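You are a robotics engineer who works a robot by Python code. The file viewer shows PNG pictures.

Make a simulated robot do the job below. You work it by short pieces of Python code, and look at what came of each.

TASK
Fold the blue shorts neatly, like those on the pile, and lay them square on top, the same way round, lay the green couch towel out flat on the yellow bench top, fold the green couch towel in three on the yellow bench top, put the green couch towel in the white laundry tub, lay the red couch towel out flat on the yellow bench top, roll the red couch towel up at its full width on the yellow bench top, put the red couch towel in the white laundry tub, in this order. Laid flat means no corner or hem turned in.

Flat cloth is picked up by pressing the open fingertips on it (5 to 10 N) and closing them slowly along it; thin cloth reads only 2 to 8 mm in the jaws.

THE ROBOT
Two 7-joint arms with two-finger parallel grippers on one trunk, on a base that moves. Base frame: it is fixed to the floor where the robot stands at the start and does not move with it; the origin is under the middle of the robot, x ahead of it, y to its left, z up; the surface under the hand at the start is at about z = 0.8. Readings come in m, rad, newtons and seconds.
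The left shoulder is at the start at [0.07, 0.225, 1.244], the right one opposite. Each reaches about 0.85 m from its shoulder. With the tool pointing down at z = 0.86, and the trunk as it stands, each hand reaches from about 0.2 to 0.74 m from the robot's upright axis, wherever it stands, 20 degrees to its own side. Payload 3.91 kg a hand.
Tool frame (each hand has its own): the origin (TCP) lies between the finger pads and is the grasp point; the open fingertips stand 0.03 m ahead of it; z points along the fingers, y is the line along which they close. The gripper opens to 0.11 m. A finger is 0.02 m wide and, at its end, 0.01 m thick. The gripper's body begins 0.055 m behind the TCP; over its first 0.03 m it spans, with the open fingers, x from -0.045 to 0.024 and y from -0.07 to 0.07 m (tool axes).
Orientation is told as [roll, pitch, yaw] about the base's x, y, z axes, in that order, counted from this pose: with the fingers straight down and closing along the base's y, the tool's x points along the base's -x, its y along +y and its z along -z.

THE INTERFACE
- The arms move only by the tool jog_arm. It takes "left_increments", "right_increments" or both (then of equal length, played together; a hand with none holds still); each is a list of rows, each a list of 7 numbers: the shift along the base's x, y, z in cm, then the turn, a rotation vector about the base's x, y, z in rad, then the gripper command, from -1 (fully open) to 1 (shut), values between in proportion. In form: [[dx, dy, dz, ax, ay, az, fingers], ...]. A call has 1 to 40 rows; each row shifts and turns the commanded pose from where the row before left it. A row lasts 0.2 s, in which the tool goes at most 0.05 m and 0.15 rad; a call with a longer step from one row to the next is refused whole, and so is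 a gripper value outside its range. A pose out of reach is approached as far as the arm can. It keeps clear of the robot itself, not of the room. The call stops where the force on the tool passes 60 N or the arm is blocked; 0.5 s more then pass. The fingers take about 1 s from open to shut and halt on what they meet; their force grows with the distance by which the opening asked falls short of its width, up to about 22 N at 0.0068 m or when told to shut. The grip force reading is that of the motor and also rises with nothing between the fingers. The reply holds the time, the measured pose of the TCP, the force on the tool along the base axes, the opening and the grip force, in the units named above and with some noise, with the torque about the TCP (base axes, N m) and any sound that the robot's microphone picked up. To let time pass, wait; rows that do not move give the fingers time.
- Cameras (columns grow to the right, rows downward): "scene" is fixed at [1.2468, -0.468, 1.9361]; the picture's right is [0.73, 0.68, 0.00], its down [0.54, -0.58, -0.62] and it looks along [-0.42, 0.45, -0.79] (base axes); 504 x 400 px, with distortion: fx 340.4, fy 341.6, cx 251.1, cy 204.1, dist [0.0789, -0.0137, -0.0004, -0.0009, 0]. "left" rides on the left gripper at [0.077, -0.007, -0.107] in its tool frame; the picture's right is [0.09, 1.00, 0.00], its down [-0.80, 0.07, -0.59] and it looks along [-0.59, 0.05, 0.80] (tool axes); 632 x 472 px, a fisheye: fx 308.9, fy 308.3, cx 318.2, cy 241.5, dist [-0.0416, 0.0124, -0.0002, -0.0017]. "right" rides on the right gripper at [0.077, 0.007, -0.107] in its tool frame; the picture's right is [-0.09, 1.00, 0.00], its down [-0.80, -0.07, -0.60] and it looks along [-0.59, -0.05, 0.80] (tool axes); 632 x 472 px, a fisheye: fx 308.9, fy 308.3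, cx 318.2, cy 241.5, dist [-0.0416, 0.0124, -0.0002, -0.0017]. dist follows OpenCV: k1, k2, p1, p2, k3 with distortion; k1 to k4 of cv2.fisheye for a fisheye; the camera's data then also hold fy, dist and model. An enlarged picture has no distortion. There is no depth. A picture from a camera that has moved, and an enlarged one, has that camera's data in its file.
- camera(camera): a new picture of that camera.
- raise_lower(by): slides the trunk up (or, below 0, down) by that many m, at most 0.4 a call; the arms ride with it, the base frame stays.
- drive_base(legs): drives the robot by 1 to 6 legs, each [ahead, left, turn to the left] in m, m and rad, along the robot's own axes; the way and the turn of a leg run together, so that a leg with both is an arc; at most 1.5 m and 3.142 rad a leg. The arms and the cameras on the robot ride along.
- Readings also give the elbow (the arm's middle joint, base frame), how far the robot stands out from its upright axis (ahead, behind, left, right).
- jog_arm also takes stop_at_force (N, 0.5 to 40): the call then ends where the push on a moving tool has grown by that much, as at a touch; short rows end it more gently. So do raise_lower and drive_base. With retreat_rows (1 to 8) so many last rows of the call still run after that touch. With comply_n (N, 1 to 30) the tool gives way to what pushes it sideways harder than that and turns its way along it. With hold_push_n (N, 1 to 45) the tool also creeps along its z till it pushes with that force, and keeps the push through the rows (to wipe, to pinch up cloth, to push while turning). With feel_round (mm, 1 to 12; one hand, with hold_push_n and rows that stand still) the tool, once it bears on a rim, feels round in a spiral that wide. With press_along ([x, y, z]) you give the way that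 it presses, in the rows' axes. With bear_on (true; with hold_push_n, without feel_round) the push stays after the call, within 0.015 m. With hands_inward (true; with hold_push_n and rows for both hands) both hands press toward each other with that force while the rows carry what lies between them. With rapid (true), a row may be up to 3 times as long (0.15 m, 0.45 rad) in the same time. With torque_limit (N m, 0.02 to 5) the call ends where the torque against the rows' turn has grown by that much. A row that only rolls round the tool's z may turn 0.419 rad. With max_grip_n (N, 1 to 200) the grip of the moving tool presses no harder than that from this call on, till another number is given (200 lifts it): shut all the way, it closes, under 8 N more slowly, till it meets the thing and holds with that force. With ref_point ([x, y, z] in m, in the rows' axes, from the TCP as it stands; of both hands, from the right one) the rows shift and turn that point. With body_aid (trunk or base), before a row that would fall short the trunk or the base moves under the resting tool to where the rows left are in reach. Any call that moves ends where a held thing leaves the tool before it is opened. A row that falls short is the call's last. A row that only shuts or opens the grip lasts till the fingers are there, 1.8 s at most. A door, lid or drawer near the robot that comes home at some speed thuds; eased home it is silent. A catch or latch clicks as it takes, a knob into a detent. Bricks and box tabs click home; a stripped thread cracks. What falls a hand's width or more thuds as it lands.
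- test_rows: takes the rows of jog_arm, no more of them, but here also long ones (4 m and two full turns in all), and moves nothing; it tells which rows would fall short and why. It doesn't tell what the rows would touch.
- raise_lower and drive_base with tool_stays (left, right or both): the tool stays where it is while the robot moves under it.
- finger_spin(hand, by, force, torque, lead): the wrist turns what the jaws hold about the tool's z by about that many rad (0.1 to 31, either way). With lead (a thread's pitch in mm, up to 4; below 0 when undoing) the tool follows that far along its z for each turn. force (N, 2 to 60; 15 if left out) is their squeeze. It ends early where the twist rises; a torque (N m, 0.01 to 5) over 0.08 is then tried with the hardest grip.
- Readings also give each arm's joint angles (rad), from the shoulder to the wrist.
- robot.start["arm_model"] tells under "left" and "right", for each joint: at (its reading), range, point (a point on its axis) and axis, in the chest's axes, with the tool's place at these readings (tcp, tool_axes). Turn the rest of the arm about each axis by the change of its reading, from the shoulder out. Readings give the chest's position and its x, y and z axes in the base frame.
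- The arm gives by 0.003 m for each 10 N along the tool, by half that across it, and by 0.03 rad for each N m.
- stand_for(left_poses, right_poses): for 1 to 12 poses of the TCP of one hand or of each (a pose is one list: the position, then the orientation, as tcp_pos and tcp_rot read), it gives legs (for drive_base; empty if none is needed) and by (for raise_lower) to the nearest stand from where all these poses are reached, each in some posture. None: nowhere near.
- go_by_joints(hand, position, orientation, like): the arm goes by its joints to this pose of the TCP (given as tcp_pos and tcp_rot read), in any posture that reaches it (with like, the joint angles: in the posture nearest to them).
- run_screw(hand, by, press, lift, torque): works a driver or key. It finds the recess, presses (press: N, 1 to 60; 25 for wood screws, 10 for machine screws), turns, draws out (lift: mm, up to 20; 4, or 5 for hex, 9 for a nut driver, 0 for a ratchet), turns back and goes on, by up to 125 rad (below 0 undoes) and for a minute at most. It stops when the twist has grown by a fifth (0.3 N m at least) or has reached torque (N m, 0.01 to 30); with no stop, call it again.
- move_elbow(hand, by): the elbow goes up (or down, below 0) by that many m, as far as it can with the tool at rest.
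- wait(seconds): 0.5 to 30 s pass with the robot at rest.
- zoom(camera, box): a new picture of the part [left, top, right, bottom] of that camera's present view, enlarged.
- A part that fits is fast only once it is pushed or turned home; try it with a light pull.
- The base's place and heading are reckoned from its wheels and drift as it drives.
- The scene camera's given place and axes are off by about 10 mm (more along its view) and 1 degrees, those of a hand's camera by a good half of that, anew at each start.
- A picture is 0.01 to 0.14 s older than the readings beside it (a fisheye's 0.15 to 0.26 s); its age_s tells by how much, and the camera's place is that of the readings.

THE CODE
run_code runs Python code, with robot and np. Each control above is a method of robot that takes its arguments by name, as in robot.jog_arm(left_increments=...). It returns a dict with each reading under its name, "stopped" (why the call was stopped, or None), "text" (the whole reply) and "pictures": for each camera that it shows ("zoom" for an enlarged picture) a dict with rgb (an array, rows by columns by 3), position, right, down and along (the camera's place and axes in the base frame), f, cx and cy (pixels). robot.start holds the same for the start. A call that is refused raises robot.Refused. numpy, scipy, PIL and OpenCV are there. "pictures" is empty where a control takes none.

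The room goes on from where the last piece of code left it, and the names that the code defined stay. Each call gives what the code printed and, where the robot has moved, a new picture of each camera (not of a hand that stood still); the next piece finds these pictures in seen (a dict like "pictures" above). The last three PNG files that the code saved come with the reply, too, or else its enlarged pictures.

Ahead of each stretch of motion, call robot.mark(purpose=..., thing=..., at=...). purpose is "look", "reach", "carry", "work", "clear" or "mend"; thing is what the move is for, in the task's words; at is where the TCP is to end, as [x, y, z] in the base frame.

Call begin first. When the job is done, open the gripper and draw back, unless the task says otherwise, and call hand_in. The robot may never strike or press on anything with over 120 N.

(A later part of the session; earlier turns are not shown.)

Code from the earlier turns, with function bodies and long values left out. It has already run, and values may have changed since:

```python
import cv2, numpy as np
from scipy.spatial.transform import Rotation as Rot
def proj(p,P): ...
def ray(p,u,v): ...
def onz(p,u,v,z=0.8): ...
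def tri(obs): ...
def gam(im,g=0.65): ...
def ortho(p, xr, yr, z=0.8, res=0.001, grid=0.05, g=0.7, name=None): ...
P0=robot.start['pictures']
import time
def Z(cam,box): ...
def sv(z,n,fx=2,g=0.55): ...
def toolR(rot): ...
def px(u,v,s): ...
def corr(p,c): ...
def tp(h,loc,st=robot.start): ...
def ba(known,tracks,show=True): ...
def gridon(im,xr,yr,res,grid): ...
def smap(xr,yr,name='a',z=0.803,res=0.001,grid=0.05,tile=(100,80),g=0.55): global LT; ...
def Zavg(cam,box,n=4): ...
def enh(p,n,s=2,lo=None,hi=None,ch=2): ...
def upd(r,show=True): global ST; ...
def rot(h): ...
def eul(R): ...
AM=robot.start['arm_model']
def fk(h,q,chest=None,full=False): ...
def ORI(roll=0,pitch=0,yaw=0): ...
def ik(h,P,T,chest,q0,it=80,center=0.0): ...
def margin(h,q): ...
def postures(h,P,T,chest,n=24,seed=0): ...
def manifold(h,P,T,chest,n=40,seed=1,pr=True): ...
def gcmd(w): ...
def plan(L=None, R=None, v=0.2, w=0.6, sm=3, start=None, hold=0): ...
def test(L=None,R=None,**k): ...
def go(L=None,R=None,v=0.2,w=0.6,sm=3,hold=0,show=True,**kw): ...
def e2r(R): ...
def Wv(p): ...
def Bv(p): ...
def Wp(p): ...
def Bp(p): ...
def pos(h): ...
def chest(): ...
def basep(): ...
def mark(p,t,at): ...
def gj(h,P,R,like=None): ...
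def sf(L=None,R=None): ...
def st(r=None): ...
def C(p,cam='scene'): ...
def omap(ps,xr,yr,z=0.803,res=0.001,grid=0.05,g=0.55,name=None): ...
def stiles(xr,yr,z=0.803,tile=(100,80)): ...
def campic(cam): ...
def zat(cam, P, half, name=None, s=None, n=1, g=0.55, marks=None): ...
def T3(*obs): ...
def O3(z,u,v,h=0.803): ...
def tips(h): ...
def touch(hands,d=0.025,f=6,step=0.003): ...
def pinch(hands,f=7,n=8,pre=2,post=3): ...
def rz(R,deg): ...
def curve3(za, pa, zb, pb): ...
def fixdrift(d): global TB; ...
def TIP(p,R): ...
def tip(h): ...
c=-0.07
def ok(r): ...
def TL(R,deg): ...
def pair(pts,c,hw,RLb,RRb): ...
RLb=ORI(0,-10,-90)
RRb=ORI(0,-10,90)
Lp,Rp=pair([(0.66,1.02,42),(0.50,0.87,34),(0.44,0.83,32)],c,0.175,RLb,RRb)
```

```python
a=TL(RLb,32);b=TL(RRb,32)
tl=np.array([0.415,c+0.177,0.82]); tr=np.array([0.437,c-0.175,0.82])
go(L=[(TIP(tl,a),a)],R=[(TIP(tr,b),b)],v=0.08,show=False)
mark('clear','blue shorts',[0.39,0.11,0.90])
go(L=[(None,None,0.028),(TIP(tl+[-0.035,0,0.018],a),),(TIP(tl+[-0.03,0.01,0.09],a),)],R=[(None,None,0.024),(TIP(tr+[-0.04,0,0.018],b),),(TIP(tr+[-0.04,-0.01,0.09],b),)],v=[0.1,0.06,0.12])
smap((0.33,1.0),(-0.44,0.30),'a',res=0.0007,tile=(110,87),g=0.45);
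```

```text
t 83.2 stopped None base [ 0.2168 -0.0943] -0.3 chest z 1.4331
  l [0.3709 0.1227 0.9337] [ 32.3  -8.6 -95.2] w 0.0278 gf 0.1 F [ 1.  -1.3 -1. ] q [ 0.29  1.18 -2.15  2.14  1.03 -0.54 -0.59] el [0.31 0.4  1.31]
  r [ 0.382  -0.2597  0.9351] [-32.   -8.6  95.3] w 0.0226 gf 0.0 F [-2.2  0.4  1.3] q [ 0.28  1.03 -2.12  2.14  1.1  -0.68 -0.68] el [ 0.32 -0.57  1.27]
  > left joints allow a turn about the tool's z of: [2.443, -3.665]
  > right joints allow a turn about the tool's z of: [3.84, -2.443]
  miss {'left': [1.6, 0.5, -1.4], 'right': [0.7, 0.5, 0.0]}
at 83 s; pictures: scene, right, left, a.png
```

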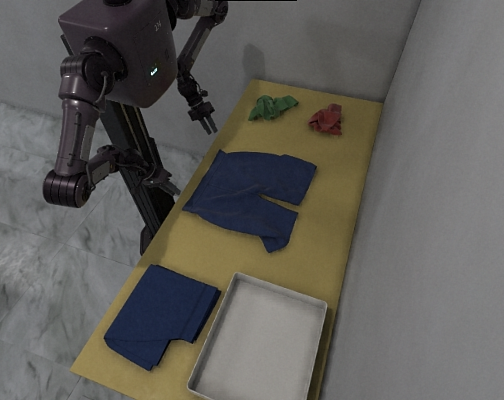

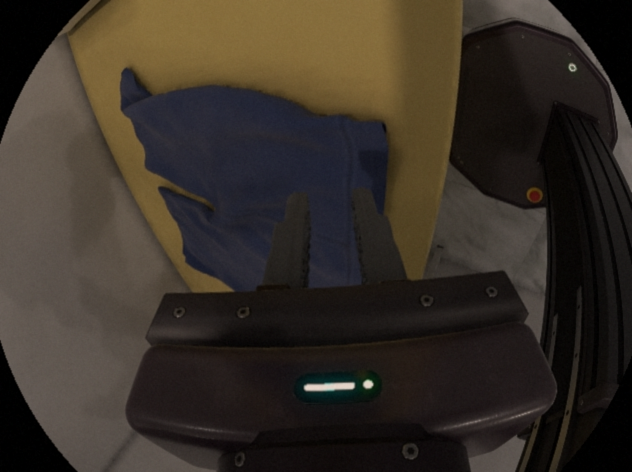

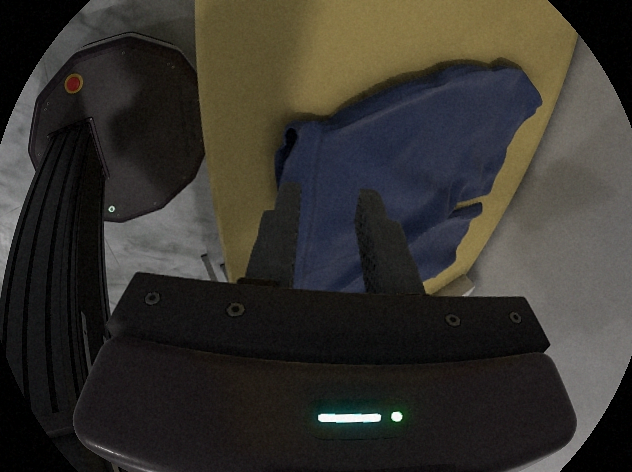

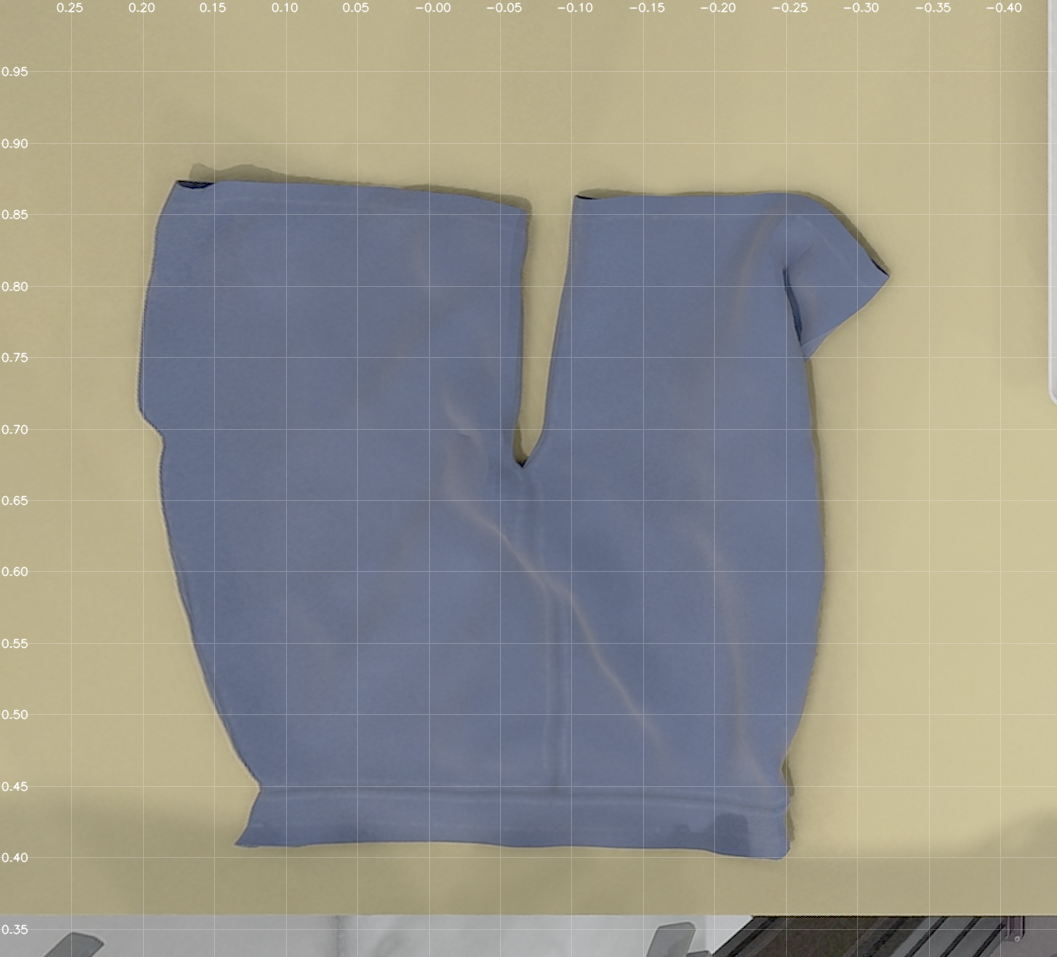

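```python
RLh=TL(ORI(0,0,-180),12); RRh=TL(ORI(0,0,135),0)
Lp=[([0.50,0.15,1.03],TL(ORI(0,0,-120),20),0.04),([0.835,0.16,1.11],RLh,0.05)]
Rp=[([0.50,-0.28,1.03],TL(ORI(0,0,105),20),0.04),([0.795,-0.30,1.11],RRh,0.045)]
r=test(L=Lp,R=Rp,v=0.22)
ch=chest()-[0,0,0.18]
manifold('left',[0.845,0.16,0.833],RLh,ch,n=15); print(); manifold('right',[0.80,-0.30,0.833],RRh,ch,n=15);print(); manifold('right',[0.85,-0.36,0.833],TL(ORI(0,0,180),12),ch,n=15)
if ok(r):
    mark('reach','blue shorts',[0.85,0.16,0.833]); go(L=Lp,R=Rp,v=0.22,show=False); upd(robot.raise_lower(by=-0.18))
    z1=zat('left',[0.83,0.16,0.81],0.1,'a',g=0.42); z2=zat('right',[0.80,-0.29,0.81],0.1,'b',g=0.42)
```

```text
16 rows: every row is in reach
   [ 0.5   0.    0.06  1.17  0.1  -1.47  2.98] m 0.02 el [0.45 0.13 1.  ]
   [ 0.55 -0.06  0.06  1.12  0.59 -1.43  2.53] m 0.34 el [0.46 0.11 1.01]
   [ 0.68 -0.18  0.22  0.98  1.04 -1.27  2.01] m 0.22 el [0.49 0.08 1.04]
   [ 1.52  0.49 -2.13  1.05 -0.86  0.11 -0.9 ] m 0.43 el [0.56 0.25 1.23]
   [ 1.68  0.37 -2.55  1.12 -0.58  0.29 -0.61] m 0.02 el [0.57 0.23 1.27]
   [ 1.68 -0.24  2.55  1.11  0.6   0.28  0.49] m 0.02 el [0.58 0.07 1.27]

   [ 0.63 -0.05 -0.23  0.98  1.17 -1.68  2.98] m 0.02 el [ 0.48 -0.3   1.02]
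   [ 1.27  0.42 -1.56  0.91 -1.32 -0.14 -0.32] m 0.15 el [ 0.55 -0.43  1.17]
   [ 1.47  0.39 -2.    1.   -1.12  0.16 -0.12] m 0.34 el [ 0.57 -0.42  1.22]
   [ 1.69 -0.33  2.55  1.14  0.72  0.46  1.41] m 0.02 el [ 0.57 -0.23  1.27]
   [ 1.7   0.25 -2.55  1.14 -0.71  0.47  0.25] m 0.02 el [ 0.58 -0.38  1.27]

   [ 0.52  0.02  0.07  1.14  0.08 -1.46  2.98] m 0.02 el [ 0.45 -0.33  1.  ]
   [ 0.57 -0.06  0.08  1.08  0.59 -1.42  2.5 ] m 0.35 el [ 0.46 -0.31  1.01]
   [ 0.7  -0.17  0.24  0.95  1.02 -1.26  2.01] m 0.23 el [ 0.49 -0.27  1.04]
   [ 1.51  0.49 -2.14  1.01 -0.86  0.13 -0.93] m 0.43 el [ 0.56 -0.45  1.23]
   [ 1.67  0.37 -2.55  1.08 -0.59  0.31 -0.64] m 0.02 el [ 0.57 -0.42  1.27]
   [ 1.67 -0.21  2.55  1.08  0.6   0.3   0.48] m 0.02 el [ 0.58 -0.27  1.27]
t 90.7 stopped None base [ 0.2168 -0.0943] -0.3 chest z 1.2547
  l [0.835  0.1593 0.9307] [  0.   12.2 179.8] w 0.0497 gf 0.0 F [ 1.1 -0.5 -0.6] q [ 1.44  0.68 -1.55  1.24 -1.28 -0.19 -1.04] el [0.53 0.31 1.22]
  r [ 0.7948 -0.3008  0.9306] [ -0.3  -0.2 135. ] w 0.0455 gf 0.0 F [2.1 0.7 0.4] q [ 1.66  0.53 -1.94  1.26 -1.28  0.18 -0.04] el [ 0.56 -0.45  1.27]
at 91 s; pictures: scene, right, left, a.png, b.png
```

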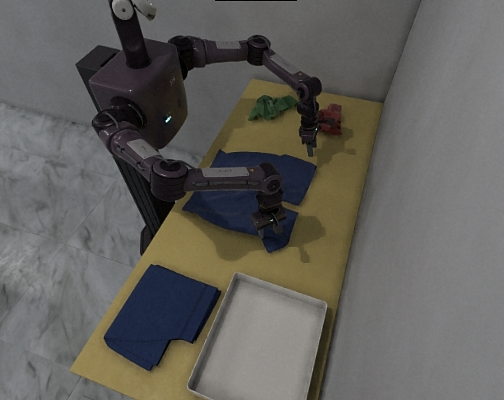

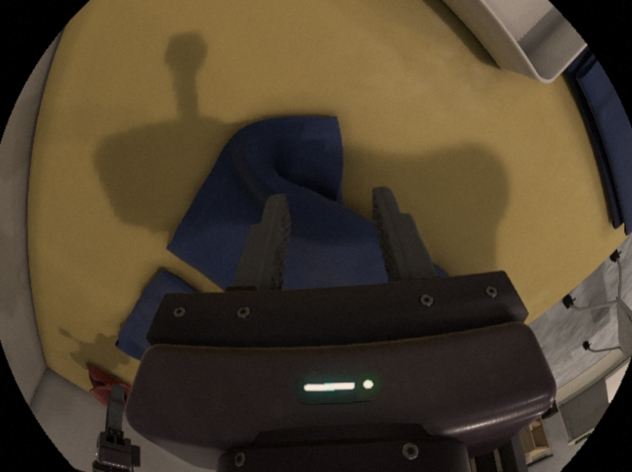

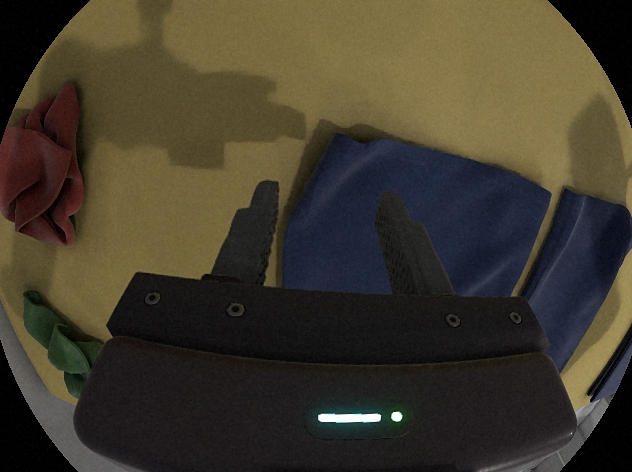

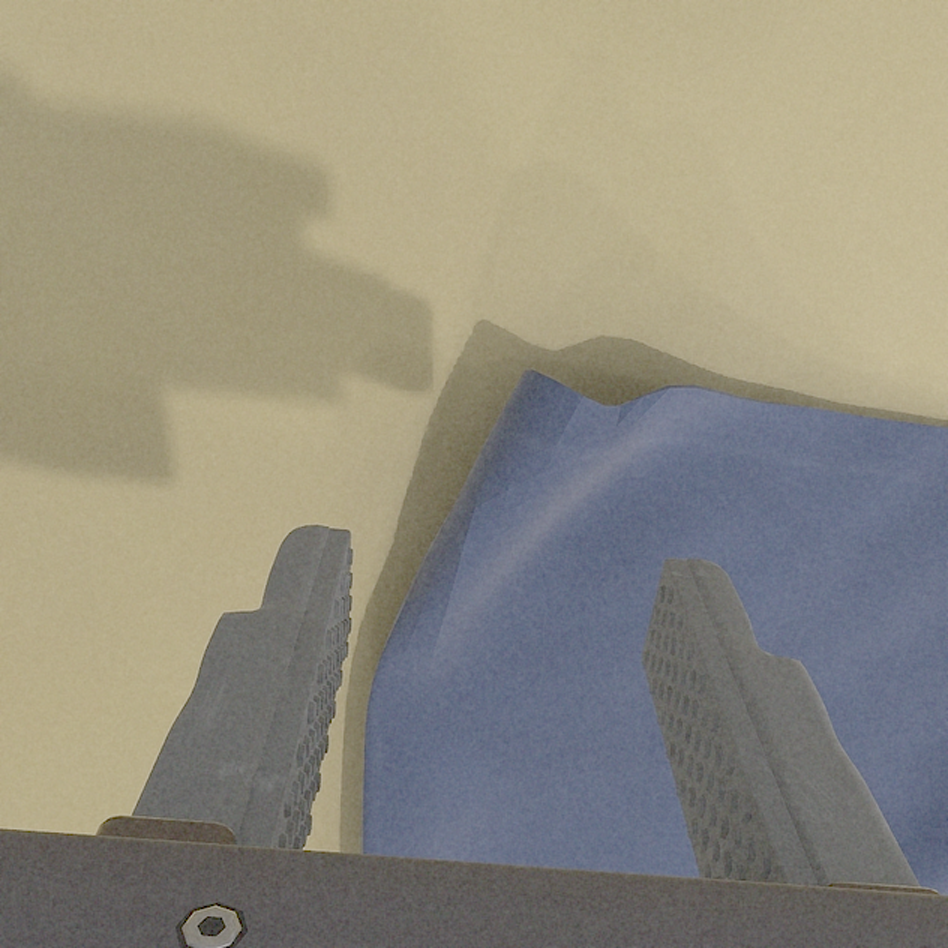

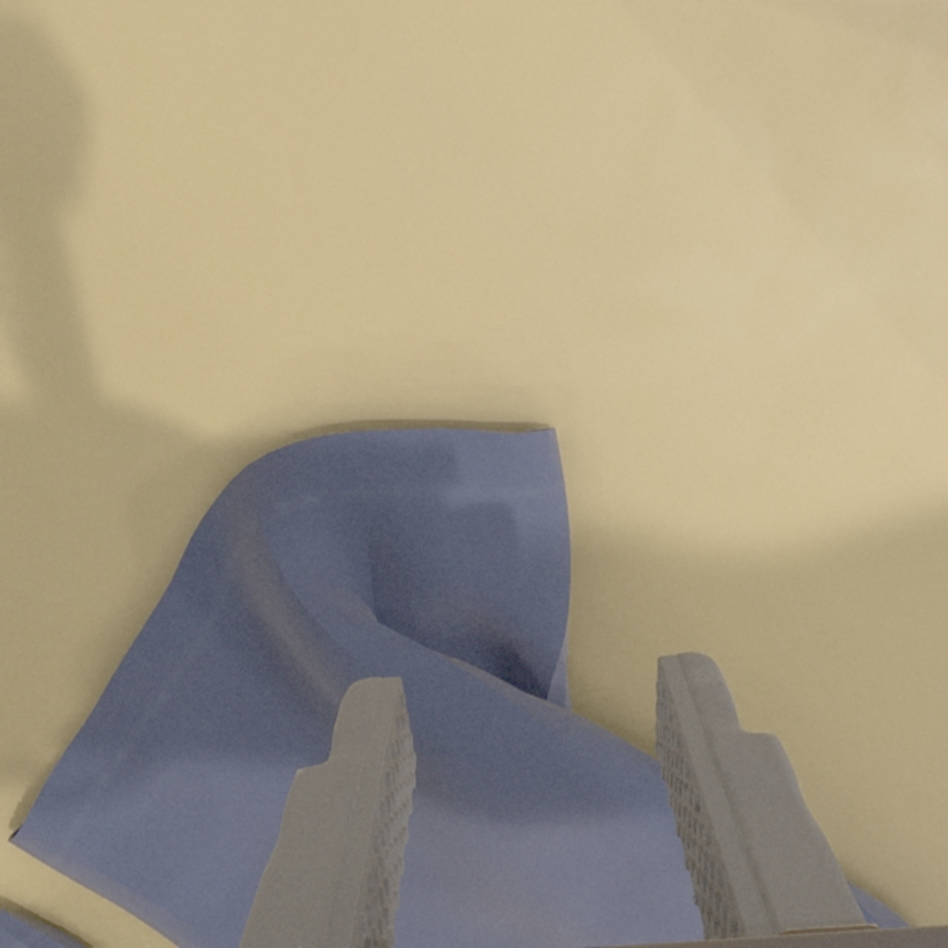

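```python
SC=C(P0['scene']); SC['s']=1
def SO(u,v,z=0.803): return (SC,*proj(SC,np.array([u,v,z])))
KL=T3((z1,527,370),SO(0.873,0.177)); KR=T3((z2,554,429),SO(0.807,-0.322))
print(O3(z1,375,690,0.82),O3(z1,680,387,0.82),O3(z1,940,425,0.808))
print(O3(z2,570,600,0.808),O3(z2,330,433,0.81), T3((z2,9,838),SO(0.863,-0.103)))
z3=zat('scene',[0.80,0.16,0.81],0.12,'a',g=0.42,n=2)
```

```text
[0.8738 0.1519 0.8291] miss mm [1.5 1.5]
[ 0.8086 -0.3284  0.8152] miss mm [0.1 0.1]
[0.7882 0.183  0.82  ] [0.8711 0.1148 0.82  ] [0.8668 0.0444 0.808 ]
[ 0.8621 -0.0915  0.7864] miss mm [0.8 0.8]
[ 0.7738 -0.2966  0.808 ] [ 0.8495 -0.2918  0.81  ] [ 0.8621 -0.0915  0.7864]
at 91 s; pictures: a.png
```

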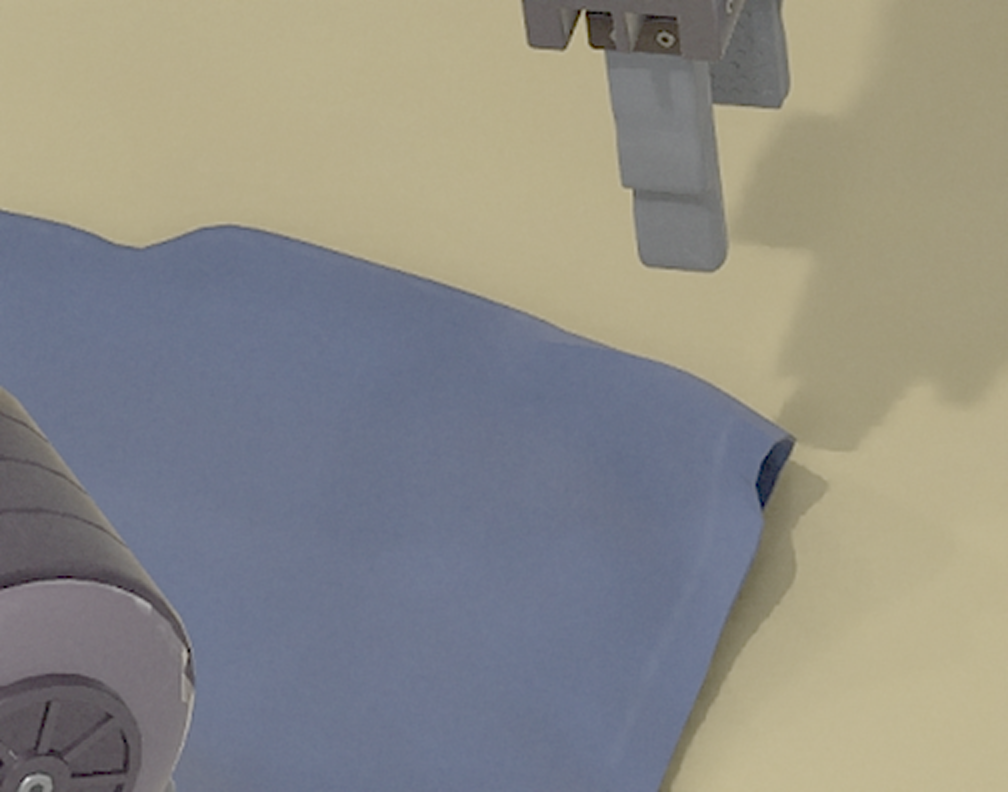

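```python
RRh=ORI(0,0,132)
gl=TIP([0.853,0.150,0.809],RLh); gr=TIP([0.804,-0.305,0.807],RRh)
mark('reach','blue shorts',gl)
go(L=[(gl+[0,0.004,0.035],RLh,0.048),(gl,)],R=[(gr+[0,0,0.035],RRh,0.045),(gr,)],v=[0.12,0.06],show=False)
pinch(['left','right'],pre=4)
z1=zat('left',tip('left'),0.07,'a',g=0.4); z2=zat('right',tip('right'),0.07,'b',g=0.4)
```

```text
t 102.4 stopped None base [ 0.2168 -0.0943] -0.3 chest z 1.2547
  l [0.8488 0.1487 0.8345] [   0.3   12.3 -179.7] w 0.0083 gf 10.6 F [-1.   0.2  8.4] q [ 1.29  0.54 -1.61  1.   -1.08 -0.19 -1.15] el [0.54 0.27 1.18]
  r [ 0.8041 -0.3038  0.8348] [ -0.2   0.1 131.9] w 0.0075 gf 10.3 F [-0.6 -1.1  6.5] q [ 1.47  0.42 -1.98  1.03 -1.13  0.14 -0.08] el [ 0.57 -0.42  1.22]
  > left_mean force: [-0.45, 0.31, 6.63]
  > right_mean force: [-0.26, 0.12, 6.67]
  > left joints allow a turn about the tool's z of: [2.443, -6.283]
  > right joints allow a turn about the tool's z of: [3.491, -3.316]
at 102 s; pictures: scene, right, left, a.png, b.png
```

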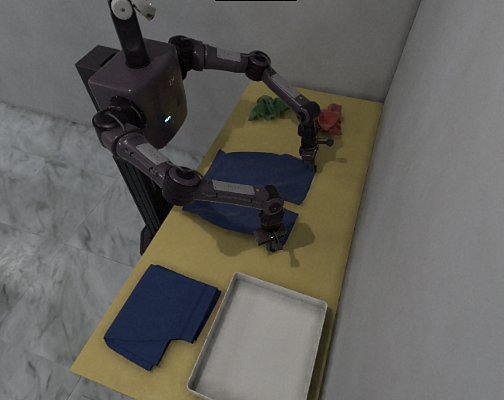

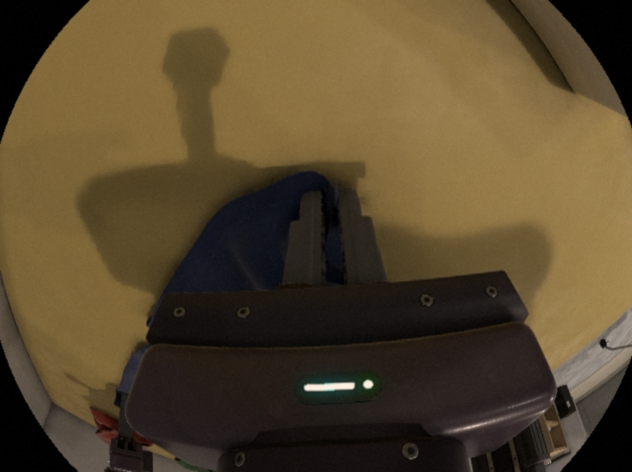

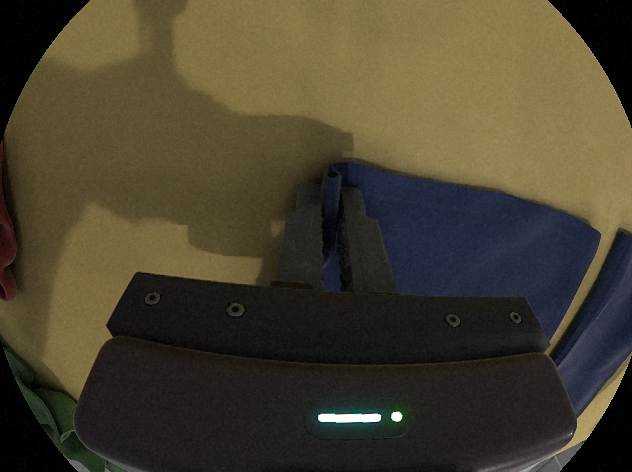

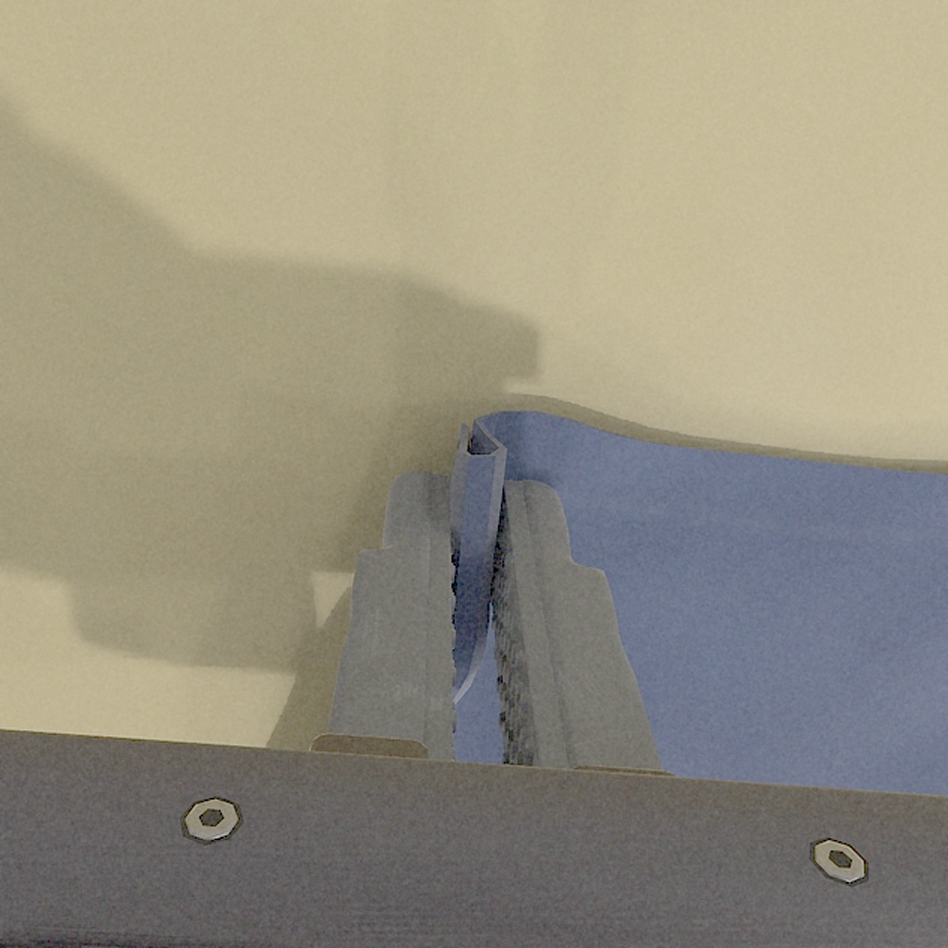

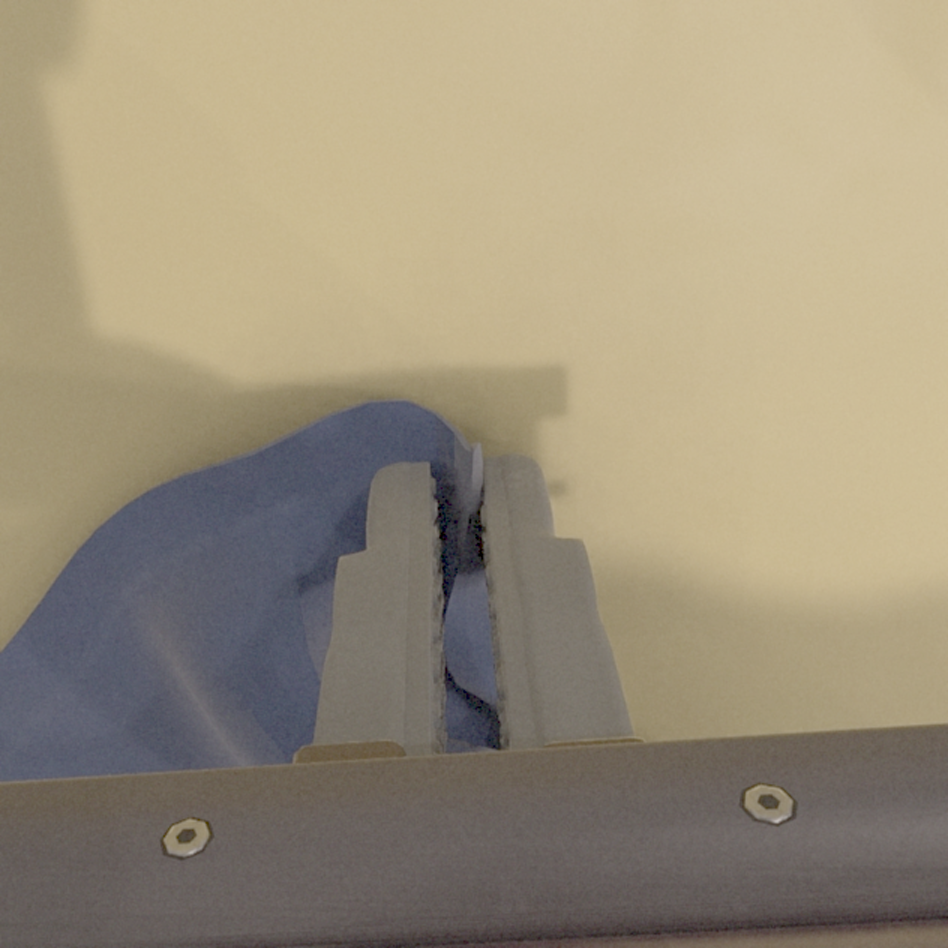

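```python
RRh2=TL(ORI(0,0,178),10)
mark('work','blue shorts',TIP([0.853,0.205,0.825],RLh))
go(L=[(TIP([0.857,0.16,0.85],RLh),),(TIP([0.86,0.205,0.875],RLh),)],R=[(TIP([0.835,-0.315,0.85],ORI(0,0,152)),ORI(0,0,152)),(TIP([0.862,-0.342,0.875],RRh2),RRh2)],v=0.08,w=0.5)
smap((0.33,1.0),(-0.44,0.30),'a',res=0.0007,tile=(110,87),g=0.45);
```

```text
t 105.7 stopped None base [ 0.2168 -0.0943] -0.3 chest z 1.2546
  l [0.8528 0.2068 0.9007] [   0.1   11.9 -179.8] w 0.0047 gf 3.1 F [ 0.5 -1.1 -0.4] q [ 1.4   0.68 -1.57  1.07 -1.2  -0.14 -1.21] el [0.53 0.3  1.21]
  r [ 0.857  -0.3424  0.9015] [ -0.    9.8 177.9] w 0.0031 gf 22.3 F [-0.8  1.2 -1.1] q [ 1.68  0.49 -2.14  1.11 -1.    0.19 -0.84] el [ 0.56 -0.44  1.27]
  > left joints allow a turn about the tool's z of: [2.269, -4.538]
  > right joints allow a turn about the tool's z of: [4.363, -2.443]
  miss {'left': [-0.9, 1.8, -3.6], 'right': [0.3, -0.4, -3.0]}
at 106 s; pictures: scene, right, left, a.png
```

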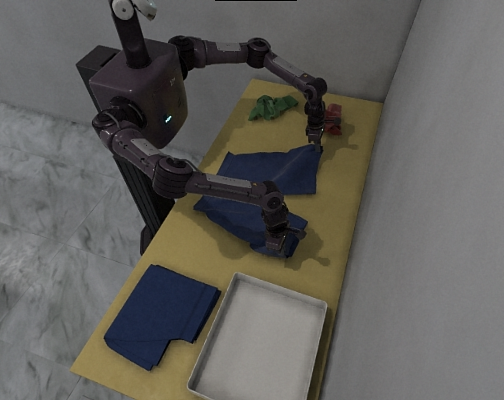

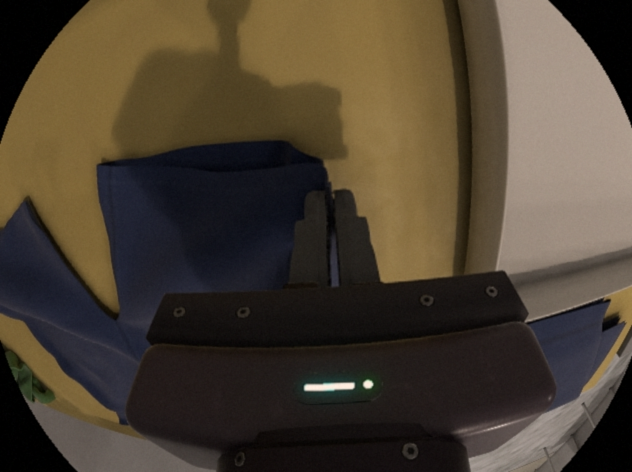

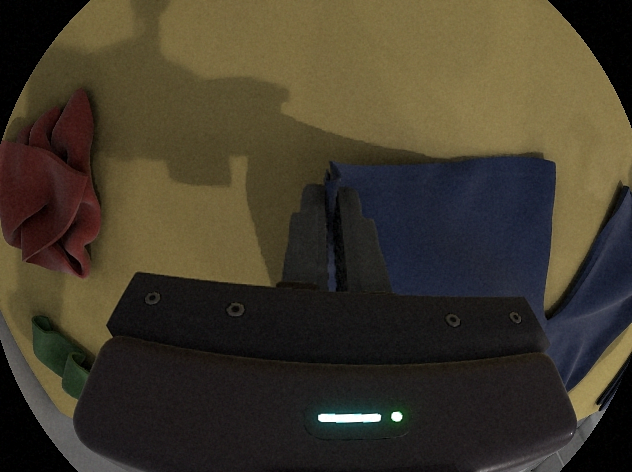

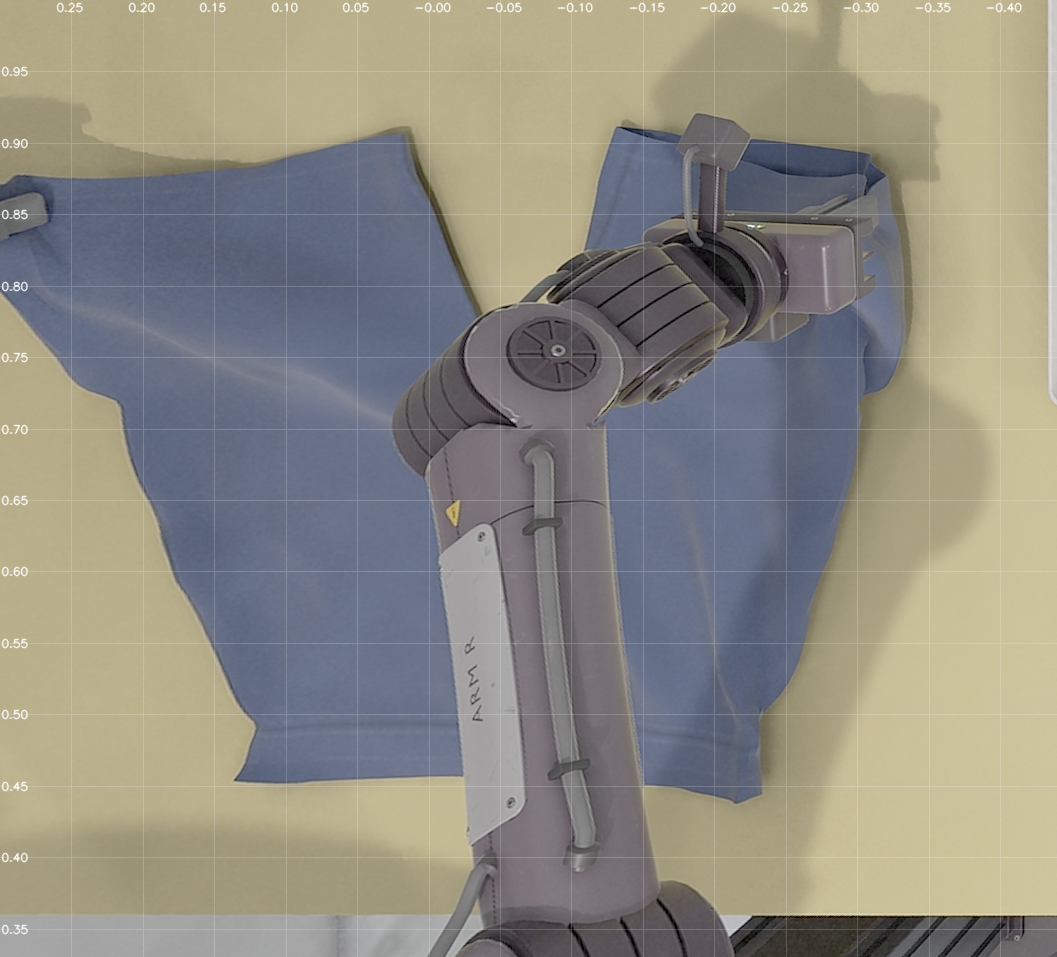

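```python
go(L=[(TIP([0.888,0.215,0.85],RLh),),(TIP([0.893,0.218,0.816],RLh),)],R=[(TIP([0.885,-0.348,0.85],RRh2),),(TIP([0.888,-0.352,0.816],RRh2),)],v=0.06)
smap((0.33,1.0),(-0.44,0.30),'a',res=0.0007,tile=(110,87),g=0.45);
z2=zat('right',[0.86,-0.28,0.81],0.1,'b',g=0.4)
```

```text
t 108.4 stopped None base [ 0.2168 -0.0943] -0.3 chest z 1.2546
  l [0.8873 0.2181 0.8449] [   0.1   11.9 -179.8] w 0.0047 gf 3.0 F [ 0.1 -0.4 -0.1] q [ 1.33  0.48 -1.64  0.65 -1.08 -0.03 -1.38] el [0.55 0.25 1.19]
  r [ 0.8833 -0.3524  0.8459] [ -0.    9.8 177.9] w 0.0031 gf 22.0 F [0.6 0.5 1.8] q [ 1.52  0.35 -2.18  0.8  -0.9   0.28 -0.92] el [ 0.57 -0.41  1.23]
  > left joints allow a turn about the tool's z of: [2.269, -6.283]
  > right joints allow a turn about the tool's z of: [6.283, -2.269]
  miss {'left': [0.5, 0.1, -0.4], 'right': [0.5, -0.4, 0.4]}
at 108 s; pictures: scene, right, left, a.png, b.png
```

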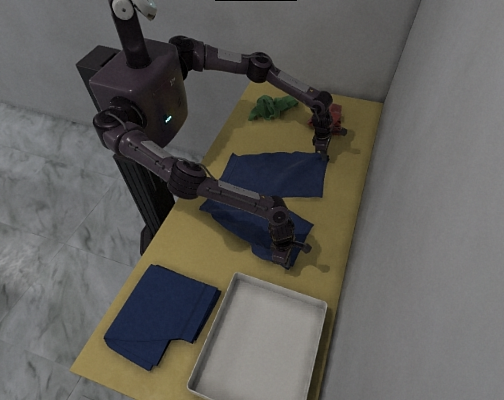

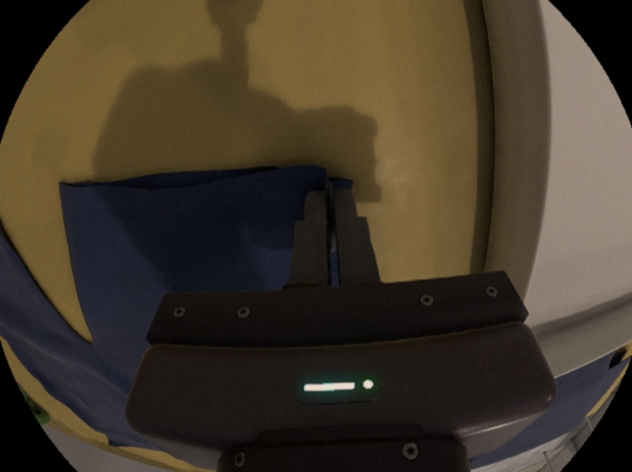

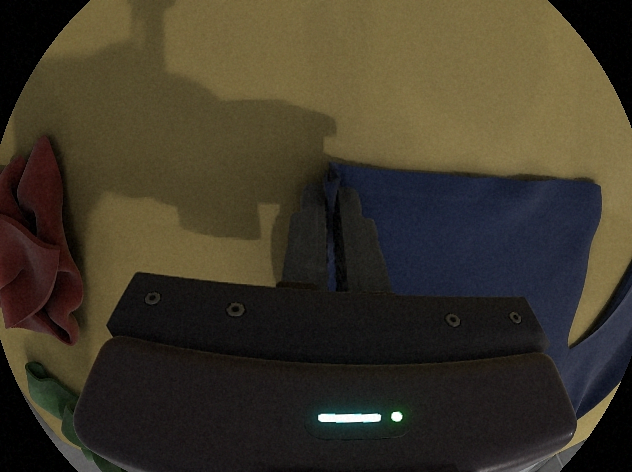

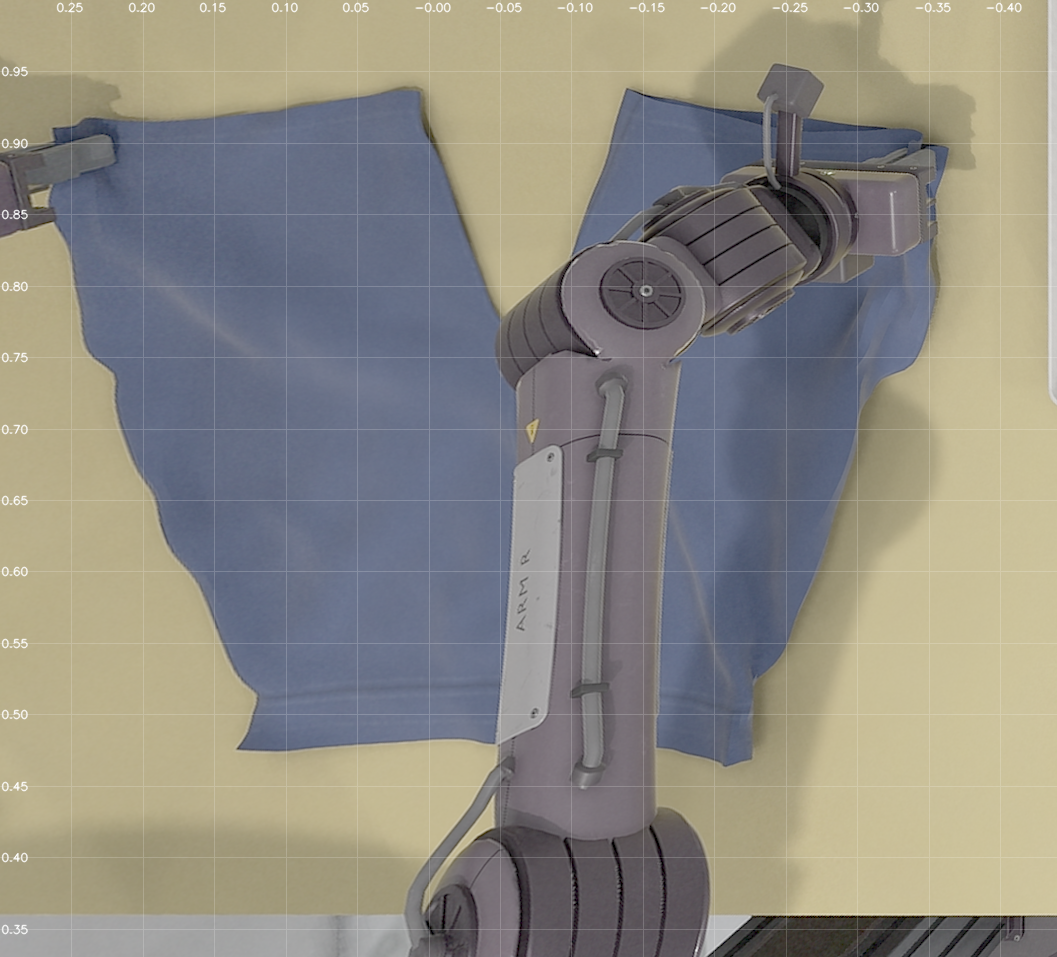

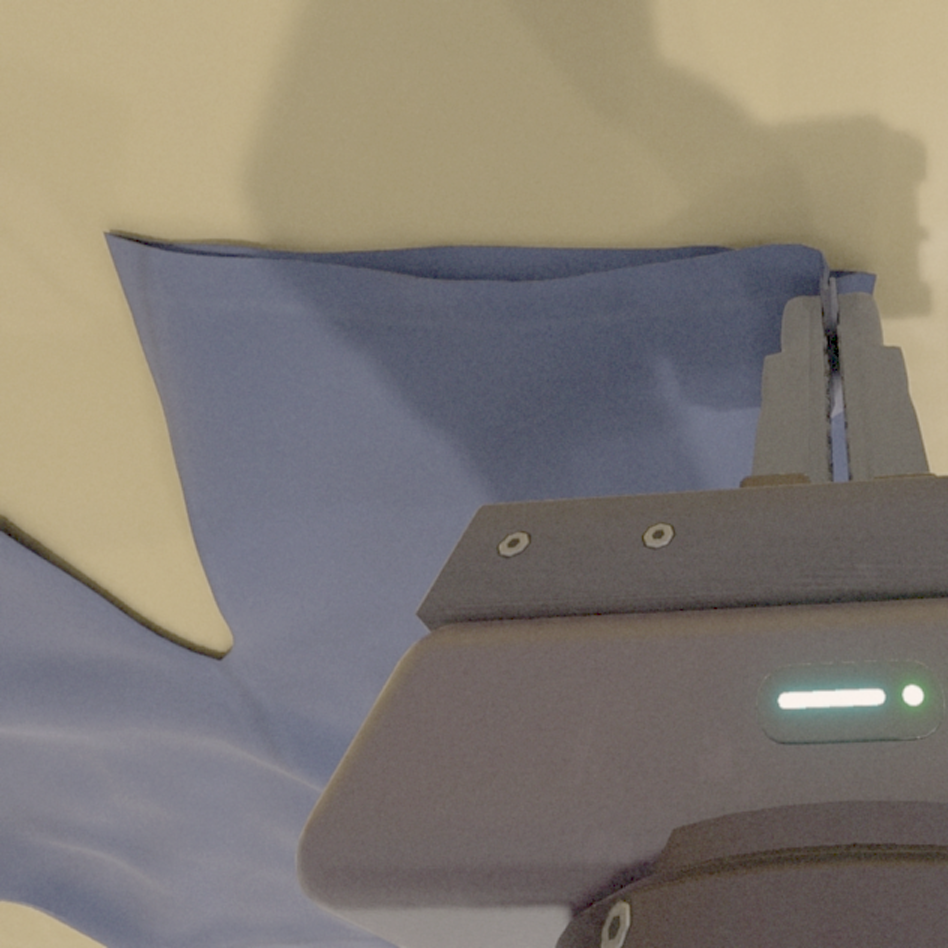

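```python
def segd(a,b,c,d):
    t=np.linspace(0,1,8)[:,None]; A=a+(b-a)*t; B=c+(d-c)*t
    return np.linalg.norm(A[:,None]-B[None],axis=2).min()
def boxd(P,lo=np.array([-0.2,-0.13,-0.2]),hi=np.array([0.13,0.13,0.12])):
    return np.linalg.norm(np.maximum(np.maximum(lo-P,P-hi),0),axis=-1)
def track(h,path,b,hd,cz,q0):
    Rb=Rot.from_euler('z',hd,degrees=True).as_matrix(); q=np.array(q0,float); out=[]
    for P,T in path:
        Pl=(np.array(P)-[b[0],b[1],cz])@Rb
        q,e=ik(h,Pl,Rb.T@T,None,q,it=25,center=0.15)
        p,_,pts,_=fk(h,q,None,True); t=np.linspace(0,1,6)[:,None]
        S=np.r_[pts[3]+(pts[4]-pts[3])*t,pts[5]+(p-pts[5])*t,pts[2]+(pts[3]-pts[2])*t[2:]]
        out.append((e,margin(h,q).min(),boxd(S).min(),S,q.copy()))
    return out
def evalstand(Lpath,Rpath,b,hd,cz,ql,qr):
    a=track('left',Lpath,b,hd,cz,ql); c_=track('right',Rpath,b,hd,cz,qr)
    e=max(x[0] for x in a+c_); m=min(x[1] for x in a+c_); bd=min(x[2] for x in a+c_)
    ad=min(np.linalg.norm(x[3][:,None]-y[3][None],axis=2).min() for x,y in zip(a,c_))
    return e,m,bd,ad,a,c_
Lpath=[(TIP([0.893,0.218,0.82],RLh),RLh),(TIP([0.893,-0.06,0.99],RLh),RLh),(TIP([0.888,-0.345,0.825],RLh),RLh)]
RRw=ORI(0,0,0)
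Rpath=[([0.495,0.11,0.835],RRw),([0.495,-0.06,0.96],RRw),([0.49,-0.21,0.845],RRw)]
res=[]
for hd in(-30,-45,-60):
  for bu in(0.23,0.29):
    for bv in(-0.1,0.0,0.1,0.2):
      for cz in(1.2,1.3):
        e,m,bd,ad,a,c_=evalstand(Lpath,Rpath,(bu,bv),hd,cz,[1.4,0.5,-1.9,1.1,-1.0,0,-0.5],[1.0,0.8,-1.7,1.8,-1.1,-0.4,1.5])
        if e<0.003: res.append((hd,bu,bv,cz,round(m,2),round(bd,3),round(ad,2)))
for r_ in res: print(r_)
sf(L=Lpath,R=Rpath)
```

```text
legs: None | by: None
at 108 s; pictures: scene
```

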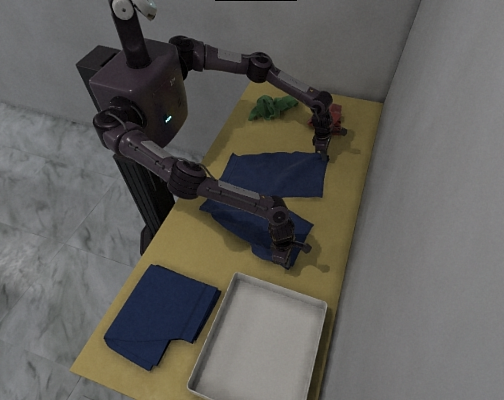

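```python
def best(h,P,T,b,hd,cz,n=8,seed=0):
    Rb=Rot.from_euler('z',hd,degrees=True).as_matrix(); rng=np.random.default_rng(seed); rg=np.array(AM[h]['range']); o=(-1,None,0)
    Pl=(np.array(P)-[b[0],b[1],cz])@Rb
    for i in range(n):
        q0=np.array([1.0,0.6,-1.5,1.5,-0.8,-0.3,0])+rng.normal(0,1,7)*[.6,.4,.6,.3,.6,.5,1.3]
        q,e=ik(h,Pl,Rb.T@T,None,np.clip(q0,rg[:,0],rg[:,1]),it=30,center=0.15)
        if e<2e-3:
            p,_,pts,_=fk(h,q,None,True); t=np.linspace(0,1,6)[:,None]
            S=np.r_[pts[3]+(pts[4]-pts[3])*t,pts[5]+(p-pts[5])*t]
            m=margin(h,q).min()
            if m>o[0]: o=(round(m,2),np.round(q,1),round(boxd(S).min(),2))
    return o
t=time.time()
for hd,b,cz in [(-45,(0.28,0.0),1.25),(-60,(0.28,0.1),1.25),(-45,(0.28,0.05),1.3),(-30,(0.28,-0.05),1.25),(-60,(0.28,0.0),1.32)]:
    print(hd,b,cz)
    for P,T in Lpath: print('  L',best('left',P,T,b,hd,cz))
    for P,T in Rpath: print('  R',best('right',P,T,b,hd,cz))
print(time.time()-t)
```

```text
-45 (0.28, 0.0) 1.25
  L (np.float64(0.72), array([ 0.8,  1.8, -1.5,  1.8, -0.7, -0.1, -0.8]), np.float64(0.39))
  L (np.float64(0.02), array([ 2. ,  1.2, -2. ,  1.8, -1.4, -0.1, -0.2]), np.float64(0.34))
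  L (np.float64(0.36), array([ 1.4,  0. , -2.2,  0.4, -1.1,  0.3, -0.2]), np.float64(0.24))
  R (np.float64(0.12), array([-0. , -0.3, -1.5,  1.5, -0. , -1.8,  0.8]), np.float64(0.05))
  R (-1, None, 0)
  R (np.float64(0.24), array([ 1.4,  0.2, -2. ,  1.9, -1.2, -0.3,  2.5]), np.float64(0.17))
-60 (0.28, 0.1) 1.25
  L (np.float64(0.57), array([ 0.6,  2. , -1.6,  1.9, -0.5, -0.1, -0.6]), np.float64(0.37))
  L (np.float64(0.02), array([ 2.4,  1.2, -2.5,  1.8, -1.4,  0. , -0. ]), np.float64(0.35))
  L (np.float64(0.3), array([ 1.1,  0.2, -0.4,  0.3, -0.8, -1.2, -1.3]), np.float64(0.26))
  R (np.float64(0.19), array([ 0. , -0.2, -1.5,  1.7,  0.1, -1.8,  0.4]), np.float64(0.04))
  R (np.float64(0.2), array([ 1.8, -0.2, -1.8,  1.9, -1.3,  0.1,  2.6]), np.float64(0.11))
  R (np.float64(0.29), array([ 1.5,  0.1, -2. ,  1.6, -1.2, -0.1,  2.1]), np.float64(0.24))
-45 (0.28, 0.05) 1.3
  L (np.float64(0.79), array([ 0.8,  1.7, -1.5,  1.7, -0.7, -0.2, -0.7]), np.float64(0.39))
  L (np.float64(0.15), array([ 1.8,  1. , -2. ,  1.7, -1.3, -0.1, -0.1]), np.float64(0.34))
  L (-1, None, 0)
  R (np.float64(0.25), array([ 0. , -0.1, -1.4,  1.5, -0.1, -1.7,  0.8]), np.float64(0.08))
  R (np.float64(0.13), array([ 1.6, -0.1, -1.8,  2. , -1.3, -0.1,  2.9]), np.float64(0.1))
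  R (np.float64(0.29), array([-0.1,  0.1, -0.6,  1.9,  0. , -1.7, -0.2]), np.float64(0.1))
-30 (0.28, -0.05) 1.25
  L (np.float64(0.55), array([ 1.5,  1.5, -1.9,  1.6, -0.9, -0.1, -1. ]), np.float64(0.39))
  L (np.float64(0.15), array([ 2. ,  0.9, -2.1,  1.7, -1.3,  0. , -0.3]), np.float64(0.32))
  L (np.float64(0.26), array([ 1.1, -0.1, -0.6,  0.4, -0.8, -1.2, -1.4]), np.float64(0.21))
  R (np.float64(0.07), array([ 0. , -0.3, -1.5,  1.4,  0.1, -1.8,  0.9]), np.float64(0.05))
  R (np.float64(0.06), array([ 2.1, -0.3, -1.9,  2.1, -0.9,  0.2, -2.8]), np.float64(0.05))
  R (np.float64(0.18), array([ 1.4,  0.3, -2. ,  2.1, -1.3, -0.4,  2.8]), np.float64(0.13))
-60 (0.28, 0.0) 1.32
  L (np.float64(0.71), array([ 0.4,  1.9, -1.8,  1.7, -0.1, -0. , -0.6]), np.float64(0.39))
  L (np.float64(0.15), array([ 0.9,  1.7, -1.1,  2. , -1.3, -0.2, -0.2]), np.float64(0.37))
  L (np.float64(0.45), array([ 1.3,  0.5, -2. ,  0.8, -1. , -0. , -0.1]), np.float64(0.3))
  R (np.float64(0.09), array([-0. , -0.3, -1.7,  1.3,  0. , -1.6,  0.6]), np.float64(0.08))
  R (np.float64(0.02), array([-0.1, -0.1, -1.2,  1.9, -0.2, -2. ,  0.4]), np.float64(0.02))
  R (np.float64(0.34), array([-0. ,  0. , -0.9,  1.7, -0. , -1.7, -0.1]), np.float64(0.1))
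1.5846710205078125
at 108 s; pictures: none, as the robot has not moved
```

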